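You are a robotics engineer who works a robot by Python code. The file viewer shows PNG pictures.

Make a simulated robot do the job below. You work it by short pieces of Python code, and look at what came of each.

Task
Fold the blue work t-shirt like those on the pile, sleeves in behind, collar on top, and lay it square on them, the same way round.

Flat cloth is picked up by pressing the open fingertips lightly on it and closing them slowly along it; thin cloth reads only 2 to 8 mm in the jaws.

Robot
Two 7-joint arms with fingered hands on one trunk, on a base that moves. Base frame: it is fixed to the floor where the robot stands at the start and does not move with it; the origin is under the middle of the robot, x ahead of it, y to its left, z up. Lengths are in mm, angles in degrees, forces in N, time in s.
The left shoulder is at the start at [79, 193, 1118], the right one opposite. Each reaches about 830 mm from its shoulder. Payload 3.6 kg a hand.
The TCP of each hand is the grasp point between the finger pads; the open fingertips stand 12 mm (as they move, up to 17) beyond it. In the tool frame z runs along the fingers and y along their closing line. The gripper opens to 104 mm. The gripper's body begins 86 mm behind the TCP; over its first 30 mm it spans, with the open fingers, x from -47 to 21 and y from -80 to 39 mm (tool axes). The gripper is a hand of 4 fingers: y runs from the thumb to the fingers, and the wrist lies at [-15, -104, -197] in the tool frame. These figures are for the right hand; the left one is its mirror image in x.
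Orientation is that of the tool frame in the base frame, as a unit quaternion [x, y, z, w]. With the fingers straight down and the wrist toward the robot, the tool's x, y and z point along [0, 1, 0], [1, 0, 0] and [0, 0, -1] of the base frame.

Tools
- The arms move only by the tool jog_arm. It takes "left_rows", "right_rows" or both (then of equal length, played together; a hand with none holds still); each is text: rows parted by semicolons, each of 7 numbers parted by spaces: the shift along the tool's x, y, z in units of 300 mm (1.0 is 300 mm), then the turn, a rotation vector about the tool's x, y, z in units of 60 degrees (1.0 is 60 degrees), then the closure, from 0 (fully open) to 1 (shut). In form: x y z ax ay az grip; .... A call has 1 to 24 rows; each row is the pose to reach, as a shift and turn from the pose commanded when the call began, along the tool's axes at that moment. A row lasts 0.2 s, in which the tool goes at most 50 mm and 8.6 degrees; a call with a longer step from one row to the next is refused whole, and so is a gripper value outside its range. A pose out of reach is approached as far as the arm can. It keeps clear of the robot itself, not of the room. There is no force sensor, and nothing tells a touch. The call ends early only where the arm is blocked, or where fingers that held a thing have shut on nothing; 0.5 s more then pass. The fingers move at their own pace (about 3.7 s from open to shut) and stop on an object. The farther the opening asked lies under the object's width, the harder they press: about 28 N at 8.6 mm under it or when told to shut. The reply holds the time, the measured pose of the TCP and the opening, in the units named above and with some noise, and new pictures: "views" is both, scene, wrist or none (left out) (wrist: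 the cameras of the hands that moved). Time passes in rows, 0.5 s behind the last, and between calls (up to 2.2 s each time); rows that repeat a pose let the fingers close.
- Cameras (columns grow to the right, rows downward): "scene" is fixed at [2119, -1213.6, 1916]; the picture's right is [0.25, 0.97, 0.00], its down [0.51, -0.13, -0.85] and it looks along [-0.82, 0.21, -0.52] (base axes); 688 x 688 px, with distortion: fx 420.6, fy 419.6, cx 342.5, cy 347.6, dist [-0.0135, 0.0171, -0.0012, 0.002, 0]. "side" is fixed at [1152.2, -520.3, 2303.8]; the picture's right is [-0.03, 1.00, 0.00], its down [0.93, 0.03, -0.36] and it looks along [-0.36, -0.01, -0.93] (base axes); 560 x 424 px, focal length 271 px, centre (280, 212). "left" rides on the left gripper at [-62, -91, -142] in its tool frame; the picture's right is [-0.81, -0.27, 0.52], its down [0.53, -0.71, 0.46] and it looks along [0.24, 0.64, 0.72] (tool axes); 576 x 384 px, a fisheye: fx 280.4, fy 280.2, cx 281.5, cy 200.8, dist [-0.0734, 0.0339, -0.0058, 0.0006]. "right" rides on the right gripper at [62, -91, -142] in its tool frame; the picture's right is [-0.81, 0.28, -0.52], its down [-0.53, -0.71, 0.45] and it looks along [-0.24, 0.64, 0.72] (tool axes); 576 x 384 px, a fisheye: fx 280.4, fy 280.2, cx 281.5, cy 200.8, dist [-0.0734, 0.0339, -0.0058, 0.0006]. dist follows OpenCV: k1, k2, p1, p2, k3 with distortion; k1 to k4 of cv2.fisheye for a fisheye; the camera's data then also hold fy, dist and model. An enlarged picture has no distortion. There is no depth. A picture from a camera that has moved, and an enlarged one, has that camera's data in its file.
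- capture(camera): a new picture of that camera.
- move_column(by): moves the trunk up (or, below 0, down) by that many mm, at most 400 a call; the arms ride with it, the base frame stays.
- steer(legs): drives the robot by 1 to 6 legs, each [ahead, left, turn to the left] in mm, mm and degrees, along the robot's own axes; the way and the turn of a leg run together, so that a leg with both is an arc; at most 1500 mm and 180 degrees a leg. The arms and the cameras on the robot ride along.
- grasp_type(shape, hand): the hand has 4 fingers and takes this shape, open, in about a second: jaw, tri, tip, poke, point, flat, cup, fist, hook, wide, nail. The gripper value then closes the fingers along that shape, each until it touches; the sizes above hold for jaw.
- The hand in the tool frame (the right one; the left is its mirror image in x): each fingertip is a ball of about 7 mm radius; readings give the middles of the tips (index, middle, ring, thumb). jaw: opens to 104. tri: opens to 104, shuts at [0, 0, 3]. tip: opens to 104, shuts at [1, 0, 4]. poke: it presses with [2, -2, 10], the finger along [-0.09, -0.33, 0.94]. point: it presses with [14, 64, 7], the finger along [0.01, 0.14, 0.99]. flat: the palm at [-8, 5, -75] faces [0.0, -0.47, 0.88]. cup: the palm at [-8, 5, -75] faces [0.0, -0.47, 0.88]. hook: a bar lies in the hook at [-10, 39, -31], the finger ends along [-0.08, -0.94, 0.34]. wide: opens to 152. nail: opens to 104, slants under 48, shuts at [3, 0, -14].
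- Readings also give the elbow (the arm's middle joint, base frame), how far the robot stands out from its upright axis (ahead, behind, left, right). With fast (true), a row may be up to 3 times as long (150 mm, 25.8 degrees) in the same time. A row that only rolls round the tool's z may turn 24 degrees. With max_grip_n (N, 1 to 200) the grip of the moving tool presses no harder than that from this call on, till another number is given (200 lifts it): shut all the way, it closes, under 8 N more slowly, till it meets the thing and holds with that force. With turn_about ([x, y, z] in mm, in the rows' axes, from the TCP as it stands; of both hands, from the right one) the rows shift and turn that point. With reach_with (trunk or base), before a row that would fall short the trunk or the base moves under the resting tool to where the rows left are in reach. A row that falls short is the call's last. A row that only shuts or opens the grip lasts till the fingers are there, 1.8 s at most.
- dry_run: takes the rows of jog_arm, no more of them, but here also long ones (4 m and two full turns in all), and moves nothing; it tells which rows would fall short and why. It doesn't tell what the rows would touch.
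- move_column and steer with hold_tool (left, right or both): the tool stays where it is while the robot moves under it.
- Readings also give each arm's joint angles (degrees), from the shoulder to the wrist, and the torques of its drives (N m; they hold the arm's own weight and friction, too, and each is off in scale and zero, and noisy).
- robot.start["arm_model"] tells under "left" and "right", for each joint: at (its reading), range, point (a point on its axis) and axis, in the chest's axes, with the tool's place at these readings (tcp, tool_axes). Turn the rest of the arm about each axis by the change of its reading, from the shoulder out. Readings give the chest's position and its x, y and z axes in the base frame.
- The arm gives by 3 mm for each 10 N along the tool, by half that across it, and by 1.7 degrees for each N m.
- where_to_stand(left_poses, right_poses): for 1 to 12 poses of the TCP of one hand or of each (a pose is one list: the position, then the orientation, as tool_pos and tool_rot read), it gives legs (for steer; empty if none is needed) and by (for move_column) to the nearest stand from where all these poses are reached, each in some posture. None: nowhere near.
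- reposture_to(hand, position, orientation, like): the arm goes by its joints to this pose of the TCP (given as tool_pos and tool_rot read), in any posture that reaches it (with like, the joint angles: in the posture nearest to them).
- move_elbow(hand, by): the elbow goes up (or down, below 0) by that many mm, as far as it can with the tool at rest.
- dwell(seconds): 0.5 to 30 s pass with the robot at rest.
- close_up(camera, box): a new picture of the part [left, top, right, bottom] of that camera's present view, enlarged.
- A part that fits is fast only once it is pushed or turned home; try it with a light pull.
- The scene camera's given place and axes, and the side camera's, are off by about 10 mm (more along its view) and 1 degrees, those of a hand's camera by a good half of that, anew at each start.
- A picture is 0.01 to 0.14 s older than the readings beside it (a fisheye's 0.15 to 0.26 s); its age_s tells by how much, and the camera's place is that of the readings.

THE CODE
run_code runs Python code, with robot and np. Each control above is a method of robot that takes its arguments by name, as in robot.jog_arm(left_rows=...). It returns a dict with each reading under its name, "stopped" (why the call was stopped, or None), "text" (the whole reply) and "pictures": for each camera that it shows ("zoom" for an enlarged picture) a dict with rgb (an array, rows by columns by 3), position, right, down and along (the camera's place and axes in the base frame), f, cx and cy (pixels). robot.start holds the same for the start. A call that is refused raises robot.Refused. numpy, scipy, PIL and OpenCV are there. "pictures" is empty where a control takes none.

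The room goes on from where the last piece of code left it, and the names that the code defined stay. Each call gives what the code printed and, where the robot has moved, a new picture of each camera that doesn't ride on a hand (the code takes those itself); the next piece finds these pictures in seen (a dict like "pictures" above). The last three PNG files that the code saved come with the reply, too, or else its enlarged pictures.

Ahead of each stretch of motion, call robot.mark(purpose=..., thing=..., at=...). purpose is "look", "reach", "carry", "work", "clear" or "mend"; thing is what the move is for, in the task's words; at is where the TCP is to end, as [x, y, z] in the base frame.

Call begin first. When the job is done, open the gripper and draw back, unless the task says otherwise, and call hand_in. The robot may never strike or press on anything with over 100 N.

Request:
begin()

```text
The code runs in /workdir/runs/start0.
time_s: 0.0
left_tool_pos: [364.9, 413.0, 1039.9]
left_tool_rot: [0.708, 0.707, -0.001, -0.002]
left_grip_width: 103.8
left_shape: jaw
left_fingertips: [[-6.2, 57.7, 2.9], [11.1, 59.6, 4.0], [27.5, 60.8, 0.4], [-0.2, -59.0, 1.7]]
left_joint angles: [21.4, 68.1, 55.1, 126.9, 81.6, -103.6, 18.7]
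left_joint torques: [3.99, 11.62, 5.22, 0.54, -0.16, 0.64, 0.02]
left_elbow: [79.0, 491.0, 1022.0]
right_tool_pos: [354.1, 30.1, 1066.6]
right_tool_rot: [0.708, 0.707, 0.0, 0.0]
right_grip_width: 103.8
right_shape: jaw
right_fingertips: [[5.6, 58.4, 3.8], [-10.8, 59.3, 4.5], [-28.0, 59.0, -0.8], [0.0, -58.8, 2.1]]
right_joint angles: [151.6, 17.5, -81.2, 130.2, -90.8, 99.5, -67.8]
right_joint torques: [14.71, 0.6, 4.2, -2.31, -0.78, 0.27, -0.15]
right_elbow: [342.0, -259.0, 1275.0]
trunk travel left (down, up): [-350.0, 186.0]
robot x, y, heading: [-1.5, -0.5, 0.1]
stands out: [440.0, 270.0, 560.0, 330.0]
chest position: [62.0, -0.0, 1128.3]
chest axes: [[0.8517, 0.0, -0.524], [0.0, 1.0, 0.0], [0.524, 0.0, 0.8517]]
at 0 s; pictures: scene, side
```

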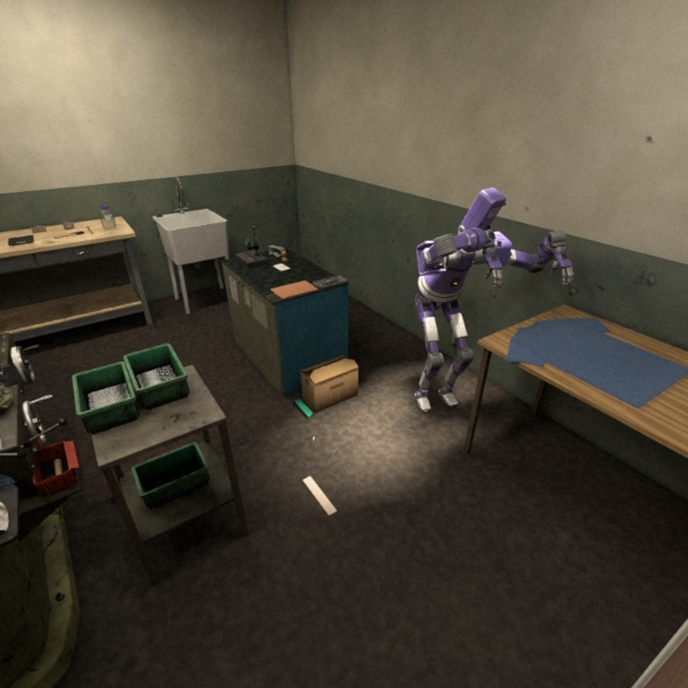

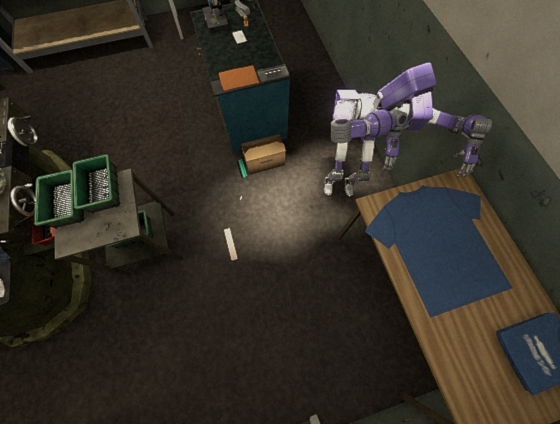

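```python
import numpy as np, json
from PIL import Image
print({k:v for k,v in robot.start.items() if k not in('pictures','text')})
for k,p in robot.start['pictures'].items():
    print(k,{a:b for a,b in p.items() if a!='rgb'})
r=robot.close_up(camera='side',box=[340,150,560,424]); Image.fromarray(r['pictures']['zoom']['rgb']).save('a.png'); print(r['text'], {a:b for a,b in r['pictures']['zoom'].items() if a!='rgb'})
r=robot.close_up(camera='side',box=[480,300,560,400]); Image.fromarray(r['pictures']['zoom']['rgb']).save('b.png')
r=robot.close_up(camera='scene',box=[468,270,688,460]); Image.fromarray(r['pictures']['zoom']['rgb']).save('c.png')
```

```text
{'stopped': None, 'time_s': 0.0, 'left_tool_pos': [364.9, 413.0, 1039.9], 'left_tool_rot': [0.708, 0.707, -0.001, -0.002], 'left_grip_width': 103.8, 'left_shape': 'jaw', 'left_fingertips': [[-6.2, 57.7, 2.9], [11.1, 59.6, 4.0], [27.5, 60.8, 0.4], [-0.2, -59.0, 1.7]], 'left_joint angles': [21.4, 68.1, 55.1, 126.9, 81.6, -103.6, 18.7], 'left_joint torques': [3.99, 11.62, 5.22, 0.54, -0.16, 0.64, 0.02], 'left_elbow': [79.0, 491.0, 1022.0], 'right_tool_pos': [354.1, 30.1, 1066.6], 'right_tool_rot': [0.708, 0.707, 0.0, 0.0], 'right_grip_width': 103.8, 'right_shape': 'jaw', 'right_fingertips': [[5.6, 58.4, 3.8], [-10.8, 59.3, 4.5], [-28.0, 59.0, -0.8], [0.0, -58.8, 2.1]], 'right_joint angles': [151.6, 17.5, -81.2, 130.2, -90.8, 99.5, -67.8], 'right_joint torques': [14.71, 0.6, 4.2, -2.31, -0.78, 0.27, -0.15], 'right_elbow': [342.0, -259.0, 1275.0], 'trunk travel left (down, up)': [-350.0, 186.0], 'robot x, y, heading': [-1.5, -0.5, 0.1], 'stands out': [440.0, 270.0, 560.0, 330.0], 'chest position': [62.0, -0.0, 1128.3], 'chest axes': [[0.8517, 0.0, -0.524], [0.0, 1.0, 0.0], [0.524, 0.0, 0.8517]], 'arm_model': {'left': {'at':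 [21.39, 68.11, 55.11, 126.94, 81.56, -103.59, 18.66], 'range': [[-66.0, 170.0], [-23.0, 147.0], [-147.0, 147.0], [2.0, 144.0], [-164.0, 164.0], [-115.0, 115.0], [-172.0, 172.0]], 'point': [[20.0, 124.6, 0.0], [20.0, 192.6, 0.0], [32.7, 279.5, -32.5], [69.9, 491.0, -81.6], [88.7, 489.2, 13.2], [112.6, 427.8, 197.7], [163.7, 427.9, 177.3]], 'axis': [[0.0, -1.0, 0.0], [0.9311, 0.0, 0.3648], [-0.136, -0.9279, 0.3471], [0.9574, -0.2132, -0.1949], [-0.122, 0.3132, -0.9418], [-0.1185, -0.9467, -0.2995], [-0.9292, -0.0006, 0.3696]], 'slides': [False, False, False, False, False, False, False], 'tcp': [304.4, 413.0, 83.4], 'tool_axes': [[0.0002, 1.0, 0.0023], [0.8544, -0.0014, 0.5196], [0.5197, 0.0019, -0.8544]]}, 'right': {'at': [151.59, 17.48, -81.16, 130.24, -90.76, 99.5, -67.8], 'range': [[-66.0, 170.0], [-23.0, 147.0], [-147.0, 147.0], [2.0, 144.0], [-164.0, 164.0], [-115.0, 115.0], [-172.0, 172.0]], 'point': [[20.0, -124.6, 0.0], [20.0, -192.6, 0.0], [62.5, -220.7, 78.5], [161.8, -258.8, 271.5], [145.4, -163.6, 270.0], [88.8, 15.3, 213.8], [140.1, 15.3, 193.8]], 'axis': [[0.0, -1.0, 0.0], [0.8796, 0.0, -0.4758], [0.4538, -0.3003, 0.839], [-0.8911, -0.1467, 0.4295], [-0.2886, 0.9134, -0.2869], [-0.3383, -0.3776, -0.8619], [0.931, -0.0012, -0.3649]], 'slides': [False, False, False, False, False, False, False], 'tcp': [281.2, 30.1, 100.5], 'tool_axes': [[0.0012, 1.0, -0.0002], [0.8518, -0.0009, 0.5239], [0.5239, -0.0008, -0.8518]]}}}
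scene {'position': array([ 2119. , -1213.6,  1916. ]), 'right': array([0.2523, 0.9676, 0.    ]), 'down': array([ 0.5062, -0.132 , -0.8522]), 'along': array([-0.8247,  0.215 , -0.5232]), 'f': 420.6, 'cx': 342.5, 'cy': 347.6, 'fy': 419.6, 'dist': array([-0.0135,  0.0171, -0.0012,  0.002 ,  0.    ]), 'model': 'radial', 'age_s': 0.11}
right {'position': array([ 264. ,   92.7, 1208.3]), 'right': array([ 0.2743, -0.8114,  0.5161]), 'down': array([-0.7144, -0.5312, -0.4555]), 'along': array([ 0.6437, -0.2438, -0.7254]), 'f': 280.4, 'cx': 281.5, 'cy': 200.8, 'fy': 280.2, 'dist': array([-0.0734,  0.0339, -0.0058,  0.0006]), 'model': 'fisheye', 'age_s': 0.219}
left {'position': array([ 274.5,  349.7, 1181. ]), 'right': array([-0.2795, -0.8079, -0.5188]), 'down': array([-0.7149,  0.5358, -0.4491]), 'along': array([ 0.6409,  0.2455, -0.7274]), 'f': 280.4, 'cx': 281.5, 'cy': 200.8, 'fy': 280.2, 'dist': array([-0.0734,  0.0339, -0.0058,  0.0006]), 'model': 'fisheye', 'age_s': 0.224}
side {'position': array([1152.2, -520.3, 2303.8]), 'right': array([-0.0302,  0.9995,  0.    ]), 'down': array([ 0.9331,  0.0282, -0.3584]), 'along': array([-0.3582, -0.0108, -0.9336]), 'f': 271.2, 'cx': 280.0, 'cy': 212.0, 'age_s': 0.089}
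1.55 times; it has an f, cx and cy of its own {'position': array([1152.2, -520.3, 2303.8]), 'right': array([-0.0302,  0.9995,  0.    ]), 'down': array([ 0.9331,  0.0282, -0.3584]), 'along': array([-0.3582, -0.0108, -0.9336]), 'f': 419.7, 'cx': 126.7, 'cy': 95.9, 'age_s': 0.089}
at 0 s; pictures: a.png, b.png, c.png
```

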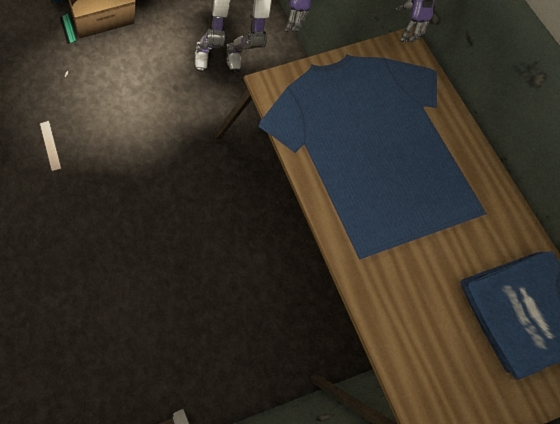

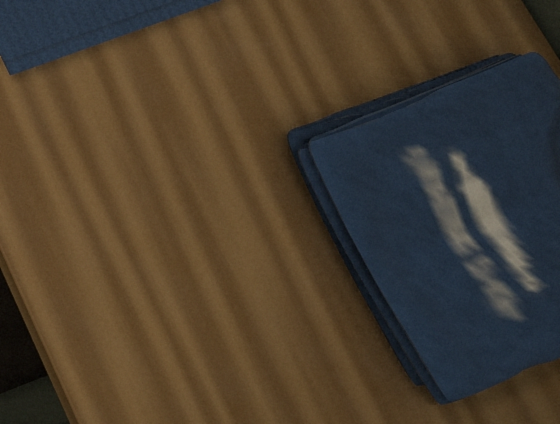

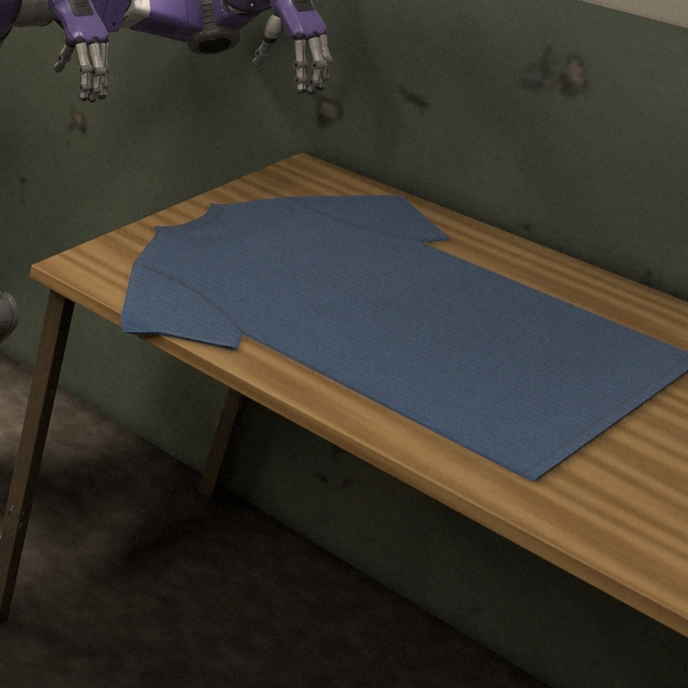

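```python
P0=robot.start['pictures']
Image.fromarray(P0['left']['rgb']).resize((1152,768),Image.LANCZOS).save('a.png')
Image.fromarray(P0['right']['rgb']).resize((1152,768),Image.LANCZOS).save('b.png')
r=robot.close_up(camera='side',box=[350,165,530,325]); Zs=r['pictures']['zoom']; Image.fromarray(Zs['rgb']).resize((1120,848),Image.LANCZOS).save('c.png')
print({a:b for a,b in Zs.items() if a!='rgb'})
```

```text
{'position': array([1152.2, -520.3, 2303.8]), 'right': array([-0.0302,  0.9995,  0.    ]), 'down': array([ 0.9331,  0.0282, -0.3584]), 'along': array([-0.3582, -0.0108, -0.9336]), 'f': 718.8, 'cx': -144.0, 'cy': 124.5, 'age_s': 0.089}
at 0 s; pictures: a.png, b.png, c.png
```

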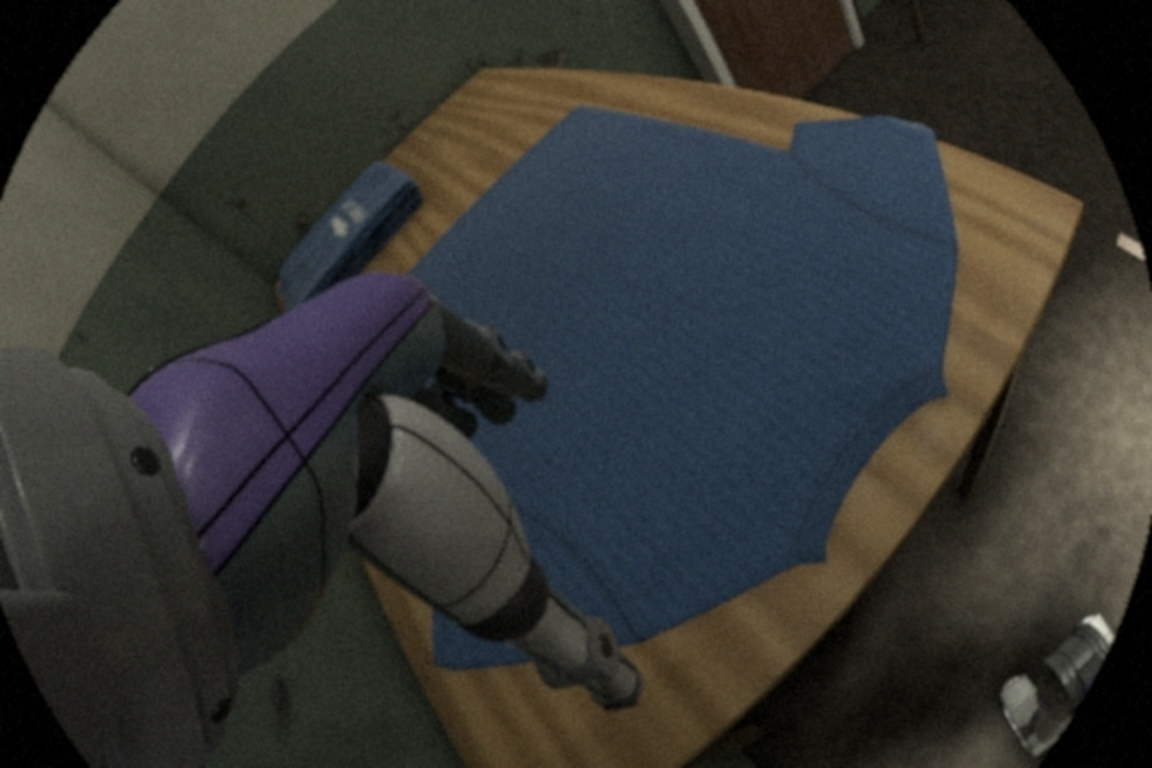

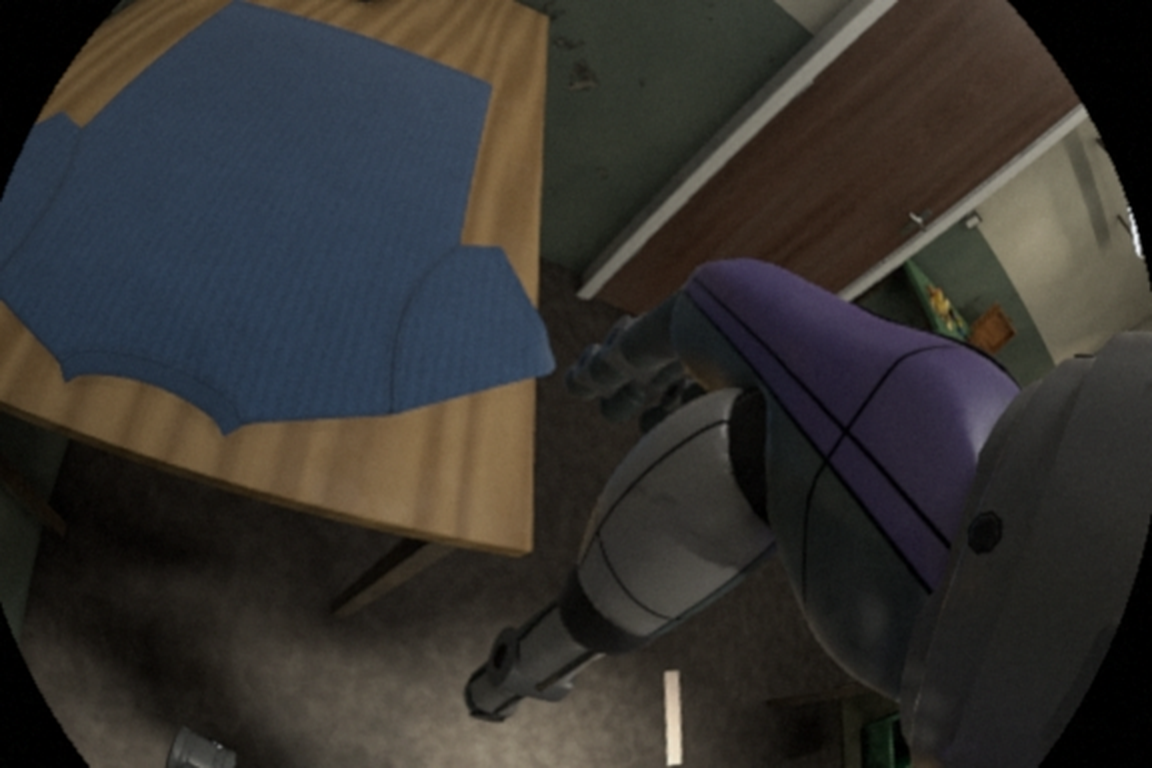

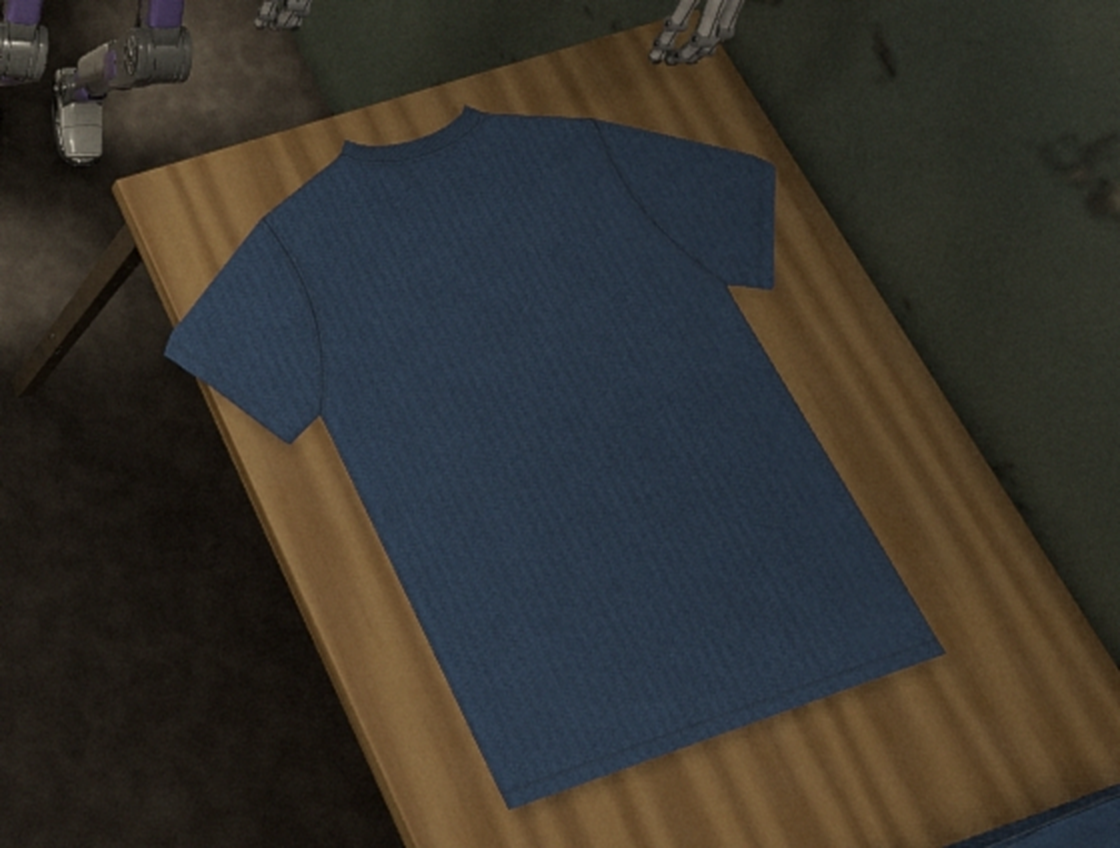

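```python
import cv2
def ray(p,u,v):
    f=p['f'];fy=p.get('fy',f)
    m=p.get('model')
    K=np.array([[f,0,p['cx']],[0,fy,p['cy']],[0,0,1.]])
    if m=='fisheye':
        xd=(u-p['cx'])/f; yd=(v-p['cy'])/fy; rd=np.hypot(xd,yd); k=p['dist']; th=rd
        for _ in range(20):
            g=th*(1+k[0]*th**2+k[1]*th**4+k[2]*th**6+k[3]*th**8)-rd
            dg=1+3*k[0]*th**2+5*k[1]*th**4+7*k[2]*th**6+9*k[3]*th**8
            th-=g/dg
        c=np.array([np.sin(th)*xd/max(rd,1e-9),np.sin(th)*yd/max(rd,1e-9),np.cos(th)])
    elif m=='radial':
        x,y=cv2.undistortPoints(np.array([[[u,v]]],float),K,np.array(p['dist']))[0,0]; c=np.array([x,y,1])
    else: c=np.array([(u-p['cx'])/f,(v-p['cy'])/fy,1])
    d=c[0]*np.array(p['right'])+c[1]*np.array(p['down'])+c[2]*np.array(p['along'])
    return np.array(p['position'],float),d/np.linalg.norm(d)
def proj(p,X):
    X=np.atleast_2d(X).astype(float)-p['position']
    c=np.stack([X@p['right'],X@p['down'],X@p['along']],-1)
    f=p['f'];fy=p.get('fy',f);m=p.get('model')
    if m=='fisheye':
        r=np.hypot(c[:,0],c[:,1]);th=np.arctan2(r,c[:,2]);k=p['dist']
        rd=th*(1+k[0]*th**2+k[1]*th**4+k[2]*th**6+k[3]*th**8)
        x=c[:,0]/r*rd;y=c[:,1]/r*rd
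    else:
        x=c[:,0]/c[:,2];y=c[:,1]/c[:,2]
        if m=='radial':
            k=p['dist'];r2=x*x+y*y;s=1+k[0]*r2+k[1]*r2**2+k[4]*r2**3
            x,y=x*s+2*k[2]*x*y+k[3]*(r2+2*x*x),y*s+k[2]*(r2+2*y*y)+2*k[3]*x*y
    return np.stack([p['cx']+f*x,p['cy']+fy*y],-1)
def onz(p,u,v,z):
    o,d=ray(p,u,v);return o+d*(z-o[2])/d[2]
def tri(rs):
    A=sum(np.eye(3)-np.outer(d,d) for o,d in rs);b=sum((np.eye(3)-np.outer(d,d))@o for o,d in rs)
    X=np.linalg.solve(A,b);return X,[round(float(np.linalg.norm(np.cross(X-o,d))),1) for o,d in rs]
r=robot.close_up(camera='scene',box=[468,270,688,460]);Zc=r['pictures']['zoom']
h=lambda u,v:((u+.5)/2-.5,(v+.5)/2-.5)
obs={
'tabNR':dict(s=(113,184),c=(31,266),l=(1083,204),r=(531,550)),
'colR':dict(s=(345,140),c=(156,227),l=(947,394),r=(225,435)),
'colL':dict(s=(466,105),c=(212,204),l=(825,561),r=(66,381)),
'pitR':dict(s=(320,415),c=(243,335),l=(790,151),r=(461,245)),
'cuffR':dict(s=(291,444),c=(238,349),l=(795,125),r=(501,248)),
'hemR':dict(s=(510,809),c=(535,479),l=(577,107),r=(491,86)),
'hemL':dict(s=(945,654),r=(236,2)),
'pitL':dict(s=(727,286),c=(424,241),r=(81,126)),
'cuffL':dict(s=(773,289),c=(449,239),r=(63,112)),
'tipL':dict(s=(776,165),c=(401,195),l=(435,666)),
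'tipR':dict(s=(164,353),c=(121,331),r=(555,371)),
'shR':dict(s=(265,216),c=(134,262),l=(957,247),r=(393,413)),
'shL':dict(s=(593,119),c=(278,197),l=(643,640)),
}
np.set_printoptions(precision=1,suppress=True,linewidth=150)
for k,o in obs.items():
    rs=[]
    for c,uv in o.items():
        rs.append(ray(Zs,*h(*uv)) if c=='s' else ray(Zc,*uv) if c=='c' else ray(P0['left' if c=='l' else 'right'],*h(*uv)))
    print(k,*tri(rs),list(o))
```

```text
tabNR [471.1 -67.9 792.9] [14.1, 14.8, 5.0, 2.4] ['s', 'c', 'l', 'r']
colR [413.4 201.8 800.7] [13.1, 15.8, 2.3, 4.7] ['s', 'c', 'l', 'r']
colL [363.5 348.2 801. ] [12.5, 16.6, 3.3, 5.5] ['s', 'c', 'l', 'r']
pitR [742.2 131.7 798.3] [10.7, 14.7, 6.0, 2.1] ['s', 'c', 'l', 'r']
cuffR [776.   95.3 800.3] [10.0, 16.2, 5.8, 3.0] ['s', 'c', 'l', 'r']
hemR [1134.9  273.2  800. ] [14.4, 16.2, 4.2, 3.7] ['s', 'c', 'l', 'r']
hemL [972.4 733.7 795.4] [7.0, 7.0] ['s', 'r']
pitL [580.1 606.4 803.7] [16.5, 15.6, 6.7] ['s', 'c', 'r']
cuffL [582.  657.  802.1] [15.7, 14.8, 6.2] ['s', 'c', 'r']
tipL [432.6 688.6 805.7] [12.2, 17.1, 7.5] ['s', 'c', 'l']
tipR [674.1 -28.1 789.2] [10.4, 12.2, 5.8] ['s', 'c', 'r']
shR [512.6  95.6 802.2] [10.6, 13.9, 3.7, 3.4] ['s', 'c', 'l', 'r']
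shL [378.  485.6 804.9] [9.1, 8.3, 4.5] ['s', 'c', 'l']
at 0 s; pictures: 006_zoom.png
```

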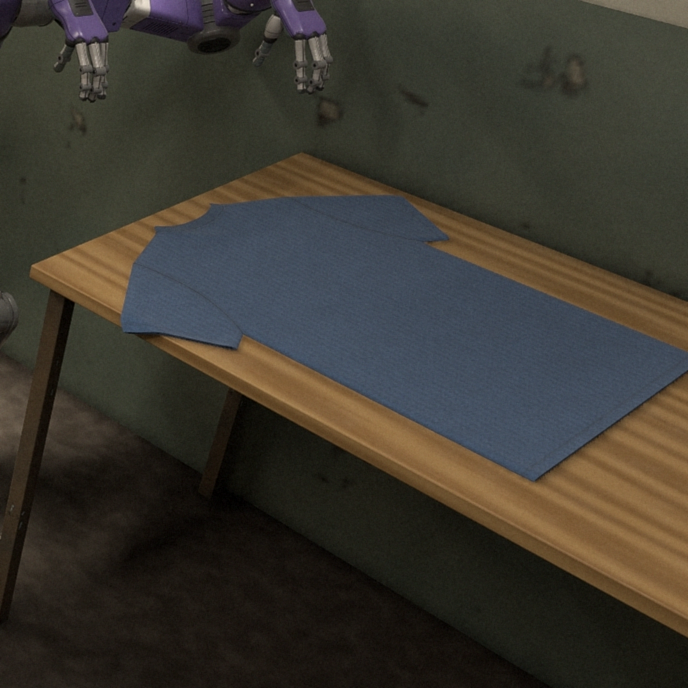

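```python
def zoom(cam,box,name=None,sc=1.5):
    r=robot.close_up(camera=cam,box=box);Z=r['pictures']['zoom']
    if name:
        im=Image.fromarray(Z['rgb']); im.resize((int(im.width*sc),int(im.height*sc)),Image.LANCZOS).save(name)
    return Z
Zs2=zoom('side',[375,120,485,200],'a.png',2)
Zc2=zoom('scene',[475,210,595,330],'b.png',1.5)
Zs3=zoom('side',[420,290,560,424],'c.png',2)
S0=robot.start
from scipy.spatial.transform import Rotation as Rot
for hd in('left','right'):
    R=Rot.from_quat(S0[hd+'_tool_rot']);T=R.apply(S0[hd+'_fingertips'])+S0[hd+'_tool_pos']
    print(hd,T);print((proj(Zs2,T)+.5)*2-.5);print((proj(Zc2,T)+.5)*1.5-.5);print((proj(P0[hd],T)+.5)*2-.5)
```

```text
left [[ 422.6  406.7 1036.7]
 [ 424.5  424.  1035.7]
 [ 425.7  440.4 1039.3]
 [ 305.9  412.9 1038.4]]
[[859.8 567.7]
 [892.8 572.9]
 [929.5 572.5]
 [828.2 373.5]]
[[729.5 653.6]
 [755.3 653.7]
 [781.2 646.3]
 [614.6 579.8]]
[[530.5 374.6]
 [496.2 396.7]
 [459.  412.4]
 [614.6 674.8]]
right [[ 412.5   35.6 1062.8]
 [ 413.4   19.2 1062.1]
 [ 413.1    2.  1067.4]
 [ 295.3   30.2 1064.5]]
[[159.3 506.3]
 [126.9 507.6]
 [ 96.9 500.9]
 [124.5 310.1]]
[[189.6 669.3]
 [165.4 673.8]
 [140.6 668.2]
 [ 76.5 593.5]]
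[[594.6 377.4]
 [627.2 399.3]
 [668.3 416.8]
 [509.8 676.9]]
at 0 s; pictures: a.png, b.png, c.png
```

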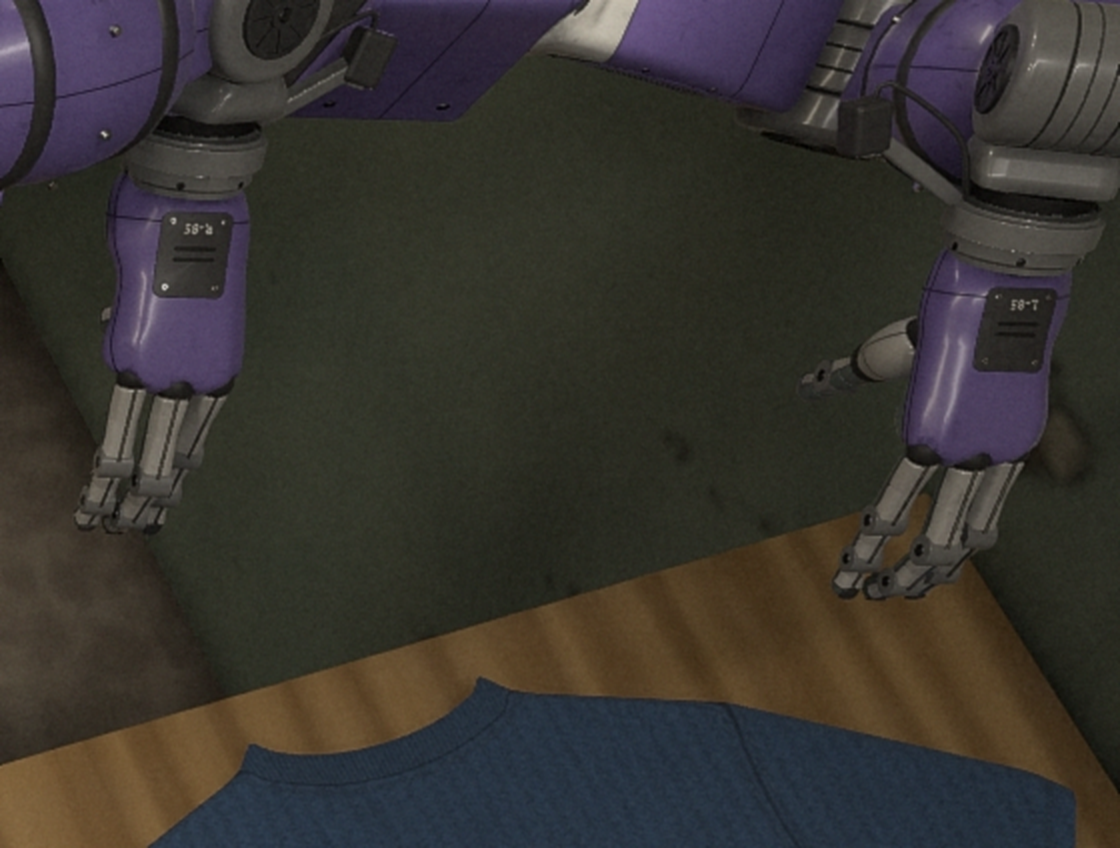

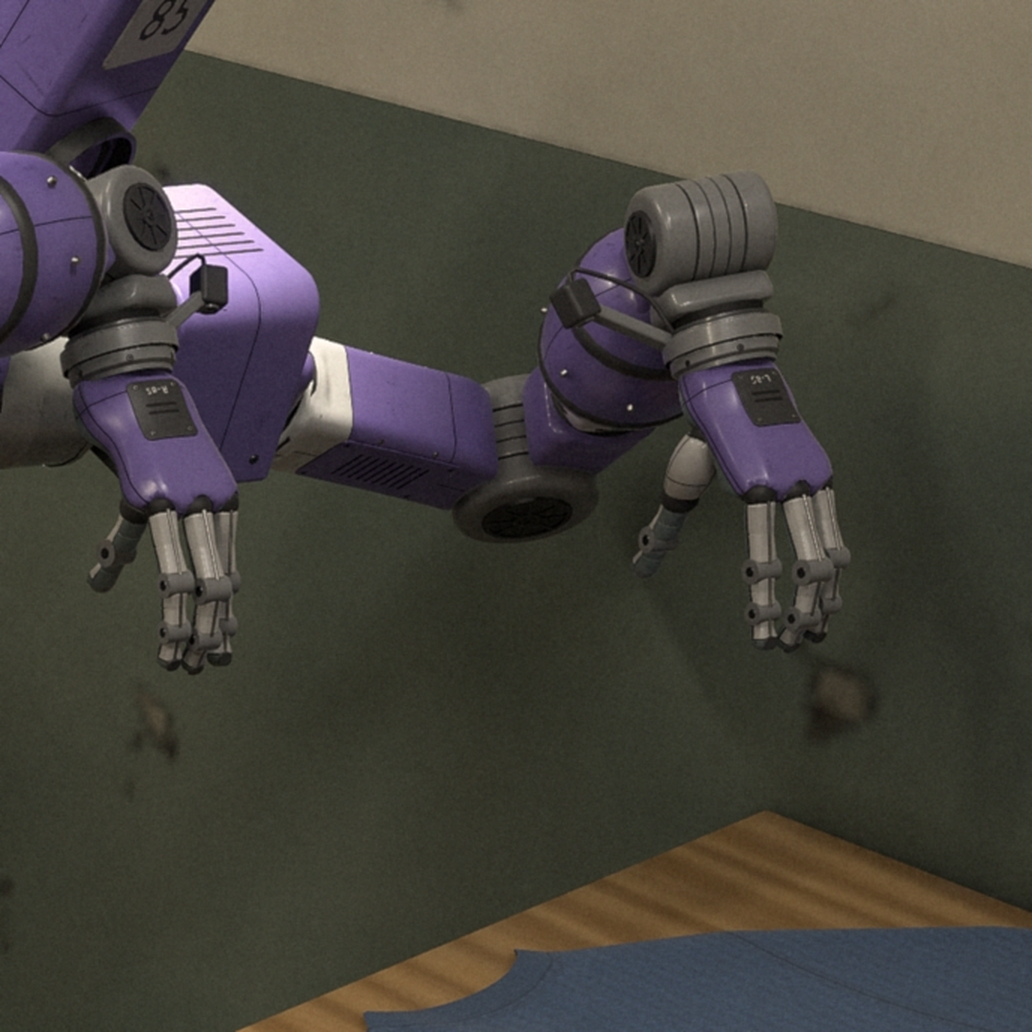

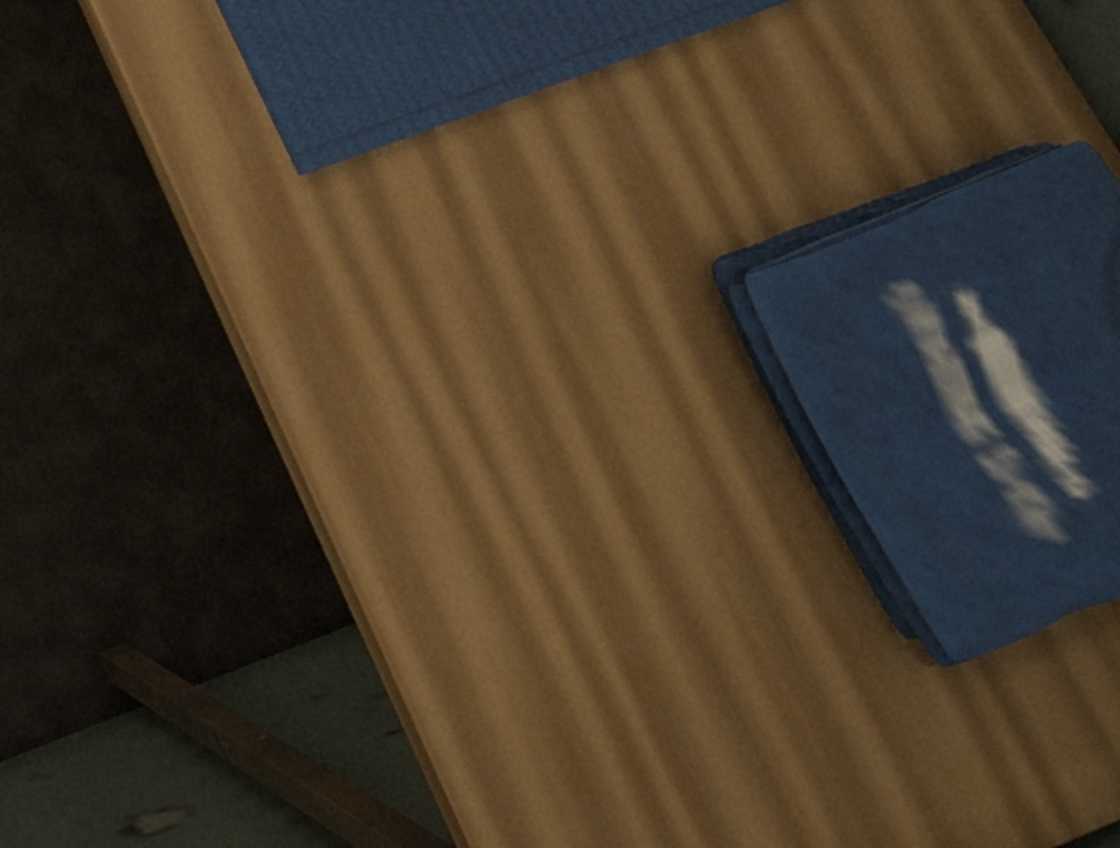

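```python
from scipy.optimize import least_squares
def corr(p,c,hand=False):
    # c: 3 shift + 3 rotvec(deg) in camera's own axes
    q=dict(p);M=np.stack([p['right'],p['down'],p['along']],1)
    M2=M@Rot.from_rotvec(np.radians(c[3:])).as_matrix()
    q['position']=np.array(p['position'])+M@c[:3];q['right'],q['down'],q['along']=M2.T
    return q
hh=lambda u,v,s:((u+.5)/s-.5,(v+.5)/s-.5)
OB=[] # (camname, pic, uv, pointname or xyz, sigma px)
for k,o in obs.items():
    for c,uv in o.items():
        if c=='s':OB.append(('side',Zs,h(*uv),k,1.))
        elif c=='c':OB.append(('scene',Zc,uv,k,1.5))
        else:
            n='left' if c=='l' else 'right';OB.append((n,P0[n],h(*uv),k,1.))
TT={hd:Rot.from_quat(S0[hd+'_tool_rot']).apply(S0[hd+'_fingertips'])+S0[hd+'_tool_pos'] for hd in('left','right')}
for hd,i,uv in[('left',0,(846,585)),('left',1,(880,588)),('left',2,(915,585)),('left',3,(810,383)),('right',2,(86,518)),('right',1,(117,521)),('right',0,(150,520))]:
    OB.append(('side',Zs2,hh(*uv,2),TT[hd][i],2.5))
for hd,i,uv in[('left',0,(765,638)),('left',1,(789,640)),('left',2,(816,631)),('left',3,(646,565)),('right',2,(169,659)),('right',1,(194,662)),('right',0,(220,655)),('right',3,(101,580))]:
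    OB.append(('scene',Zc2,hh(*uv,1.5),TT[hd][i],3))
for hd,i,uv in[('left',0,(530,381)),('left',3,(617,684)),('right',0,(586,378)),('right',3,(491,696))]:
    OB.append((hd,P0[hd],h(*uv),TT[hd][i],3))
names=list(obs);cams=['side','scene','left','right']
flat=['colR','colL','pitR','cuffR','hemR','hemL','pitL','cuffL','tipL','shR','shL']
def res(x):
    C={n:x[6*i:6*i+6] for i,n in enumerate(cams)};X={n:x[25+3*i:28+3*i] for i,n in enumerate(names)};zt=x[24]
    out=[]
    for n,p,uv,k,s in OB:
        out+=list((proj(corr(p,C[n]),X[k] if isinstance(k,str) else k)[0]-uv)/s)
    for n in cams:
        s=np.array([7,7,12,.7,.7,.7]) if n in('side','scene') else np.array([3.5,3.5,5,.4,.4,.4])
        out+=list(C[n]/s)
    out+=[(X[k][2]-zt)/1.5 for k in flat]
    return np.array(out)
x0=np.r_[np.zeros(24),800,np.concatenate([onz(Zs,*h(*obs[k]['s']),800) for k in names])]
sol=least_squares(res,x0,loss='soft_l1');x=sol.x
CC={n:x[6*i:6*i+6] for i,n in enumerate(cams)};PT={n:x[25+3*i:28+3*i] for i,n in enumerate(names)}
print(CC,x[24],np.sqrt(np.mean(sol.fun**2)),np.sqrt(np.linalg.inv(sol.jac.T@sol.jac)[24,24]))
for k in names:print(k,PT[k])
z3=corr(Zs3,CC['side'])
for n,uv,z in[('pileTopNear',(745,275),850),('pileTopFar',(945,667),850),('pileTopWall',(1090,142),850),('pilebot',(713,262),810),('pilebot2',(905,638),810),('edge1',(92,0),795),('edge2',(468,847),795),('edgeW',(1025,0),795),('far',(1060,846),795),('leg',(115,655),0)]:
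    print(n,onz(z3,*h(*uv),z))
print(onz(corr(Zc2,CC['scene']),*hh(766,811,1.5),795))
```

```text
{'side': array([ 1.6, -6. , -2.2, -0. ,  0.1, -0.1]), 'scene': array([-1.1,  1.9,  6.8, -0. , -0.3,  0.2]), 'left': array([-0.8, -3.4, -3.5,  0.1,  0.1, -0.2]), 'right': array([ 3.1, -1.5,  3.8, -0.1,  0.2, -0. ])} 802.2857925161762 0.5804740628801516 1.9253837561431357
tabNR [470.8 -73.1 794.2]
colR [412.9 196.  802. ]
colL [362.5 342.1 801.8]
pitR [739.9 126.6 801.5]
cuffR [773.8  90.7 802.5]
hemR [1130.7  267.5  802.2]
hemL [970.2 730.8 802.3]
pitL [577.4 598.7 802.7]
cuffL [579.4 648.4 802.2]
tipL [427.6 685.7 802.6]
tipR [670.7 -32.1 789. ]
shR [512.1  90.1 803.1]
shL [375.3 484.7 802.3]
pileTopNear [1193.8  573.9  850. ]
pileTopFar [1451.   651.5  850. ]
pileTopWall [1087.2  875.3  850. ]
pilebot [1186.2  580.7  810. ]
pilebot2 [1441.6  659.2  810. ]
edge1 [997.  114.1 795. ]
edge2 [1585.6  314.2  795. ]
edgeW [971.9 910.1 795. ]
far [1571.9  746.   795. ]
leg [1645.3  383.2    0. ]
[217.3 648.  795. ]
at 0 s; pictures: none, as the robot has not moved
```

```python
from PIL import ImageDraw
O=np.array([470.8,-73.1,0]);TH=np.radians(19.16)
U=np.array([np.cos(TH),np.sin(TH),0]);V=np.array([-np.sin(TH),np.cos(TH),0]);Z_=np.array([0,0,1.])
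def W(u,v,z):return O+u*U+v*V+z*Z_
def T(X):X=np.array(X,float);return np.array([(X-O)@U,(X-O)@V,X[2]])
def ortho(p,z,ur=(-50,1350),vr=(-80,800),s=1.,name=None,grid=50,gain=1.5):
    # picture: u to the right, v up
    us=np.arange(ur[0],ur[1],1/s);vs=np.arange(vr[1],vr[0],-1/s)
    uu,vv=np.meshgrid(us,vs);X=O+uu.reshape(-1,1)*U+vv.reshape(-1,1)*V+z*Z_
    q=proj(p,X).astype(np.float32)
    im=cv2.remap(p['rgb'],q[:,0].reshape(uu.shape),q[:,1].reshape(uu.shape),cv2.INTER_CUBIC)
    im=Image.fromarray(np.clip(im*gain,0,255).astype(np.uint8));d=ImageDraw.Draw(im)
    if grid:
        for u in range(int(np.ceil(ur[0]/grid)*grid),ur[1],grid):
            if u%100==0:d.text(((u-ur[0])*s+2,2),str(u),fill='yellow')
            for v in range(int(np.ceil(vr[0]/grid)*grid),vr[1],grid):
                x,y=(u-ur[0])*s,(vr[1]-v)*s;k=3 if(u%100==0 and v%100==0) else 1
                d.line([x-k,y,x+k,y],fill='yellow');d.line([x,y-k,x,y+k],fill='yellow')
        for v in range(int(np.ceil(vr[0]/100)*100),vr[1],100):d.text((2,(vr[1]-v)*s),str(v),fill='yellow')
    if name:im.save(name)
    return im
for k in names:print(k,T(PT[k]))
print('robot',T([0,0,0]))
Za=corr(zoom('side',[340,160,560,424]),CC['side'])
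ortho(Za,800,name='a.png')
ortho(z3,850,ur=(800,1300),vr=(250,800),s=1.6,name='b.png')
Zl=zoom('left',[120,60,240,180],'c.png',1.5)
```

```text
tabNR [ -0.    0.  794.2]
colR [ 33.6 273.2 802. ]
colL [ 34.  427.8 801.8]
pitR [319.8 100.3 801.5]
cuffR [339.9  55.3 802.5]
hemR [735.1 105.1 802.2]
hemL [735.6 595.5 802.3]
pitL [321.2 599.6 802.7]
cuffL [339.4 645.9 802.2]
tipL [208.2 731.  802.6]
tipR [202.3 -26.9 789. ]
shR [ 92.6 140.6 803.1]
shL [ 92.8 558.2 802.3]
robot [-420.7  223.6    0. ]
at 0 s; pictures: a.png, b.png, c.png
```

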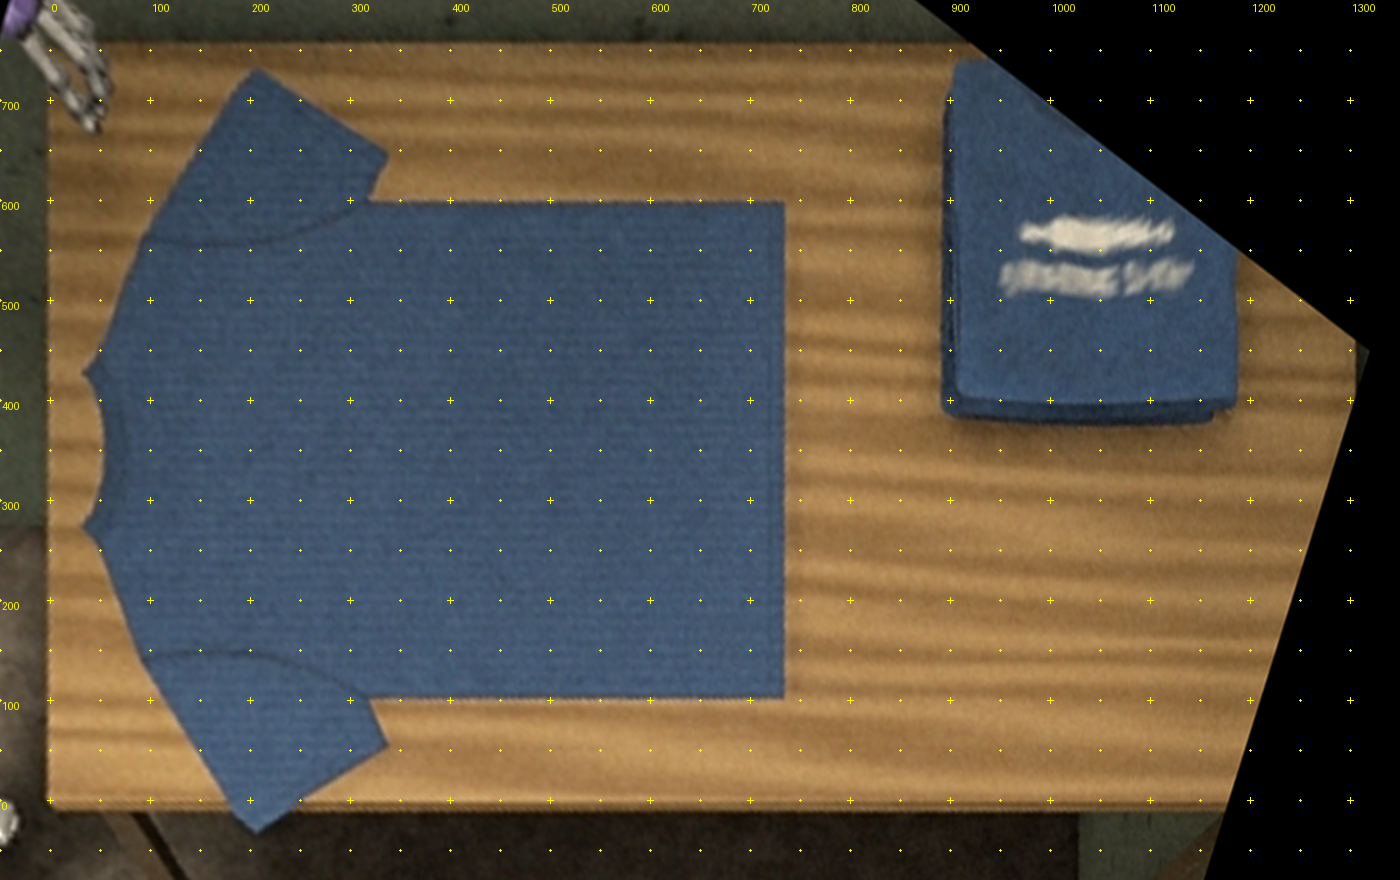

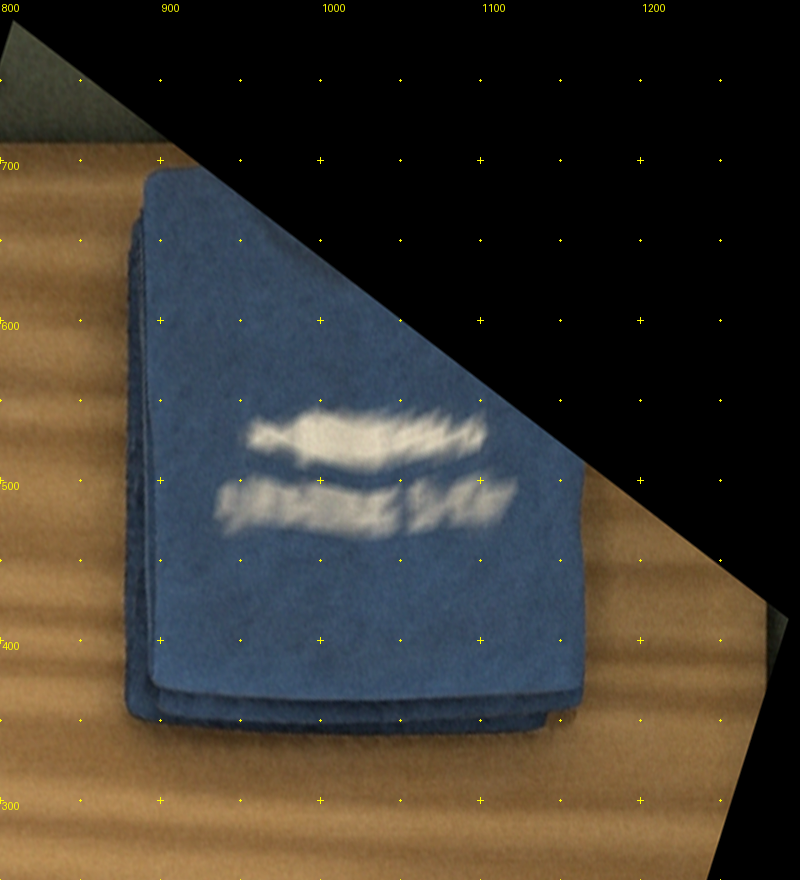

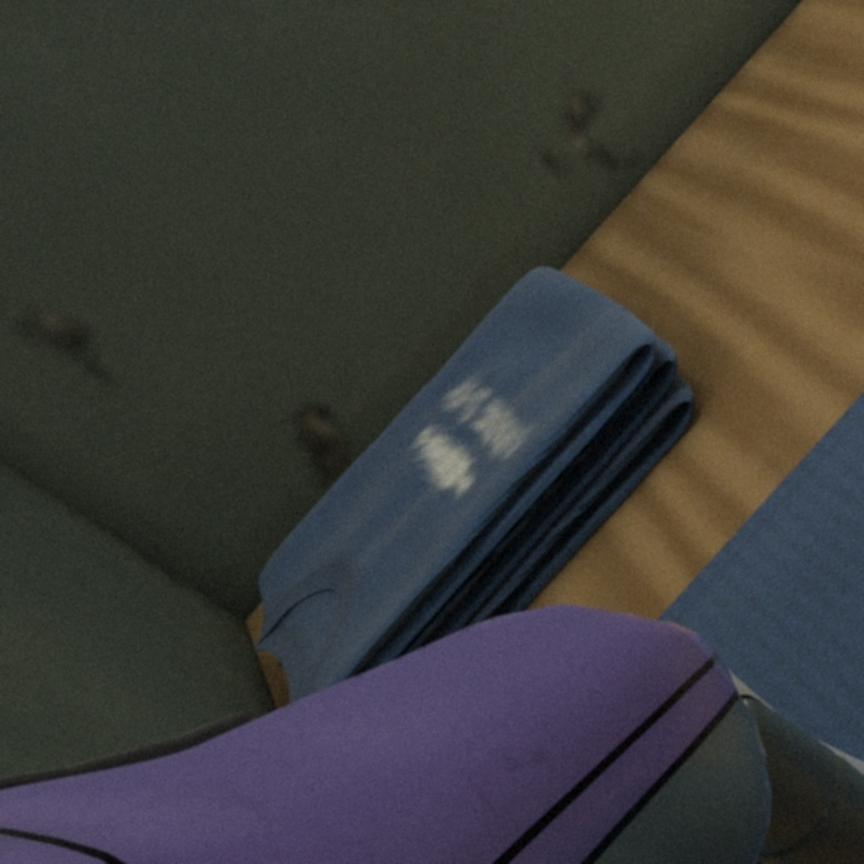

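```python
zl=corr(Zl,CC['left'])
for n,a,b in[('near',(650,343),(748,274)),('far',(543,267),(938,650)),('print',(462,494),(962,290))]:
    X,e=tri([ray(zl,*hh(*a,1.5)),ray(z3,*h(*b))]);print(n,T(X),e)
Zb=zoom('scene',[380,180,620,420],'a.png',1.5)
Zb2=zoom('side',[300,50,500,210],'b.png',2)
sd=corr(P0['side'],CC['side'])
ortho(sd,0,ur=(-1600,1500),vr=(-1800,900),s=.35,name='c.png',grid=200,gain=2)
```

```text
near [894.9 375.5 851.2] [0.2, 0.2]
far [1154.8  367.9  849.8] [2.9, 2.9]
print [954.2 527.3 853.6] [1.1, 1.1]
at 0 s; pictures: a.png, b.png, c.png
```

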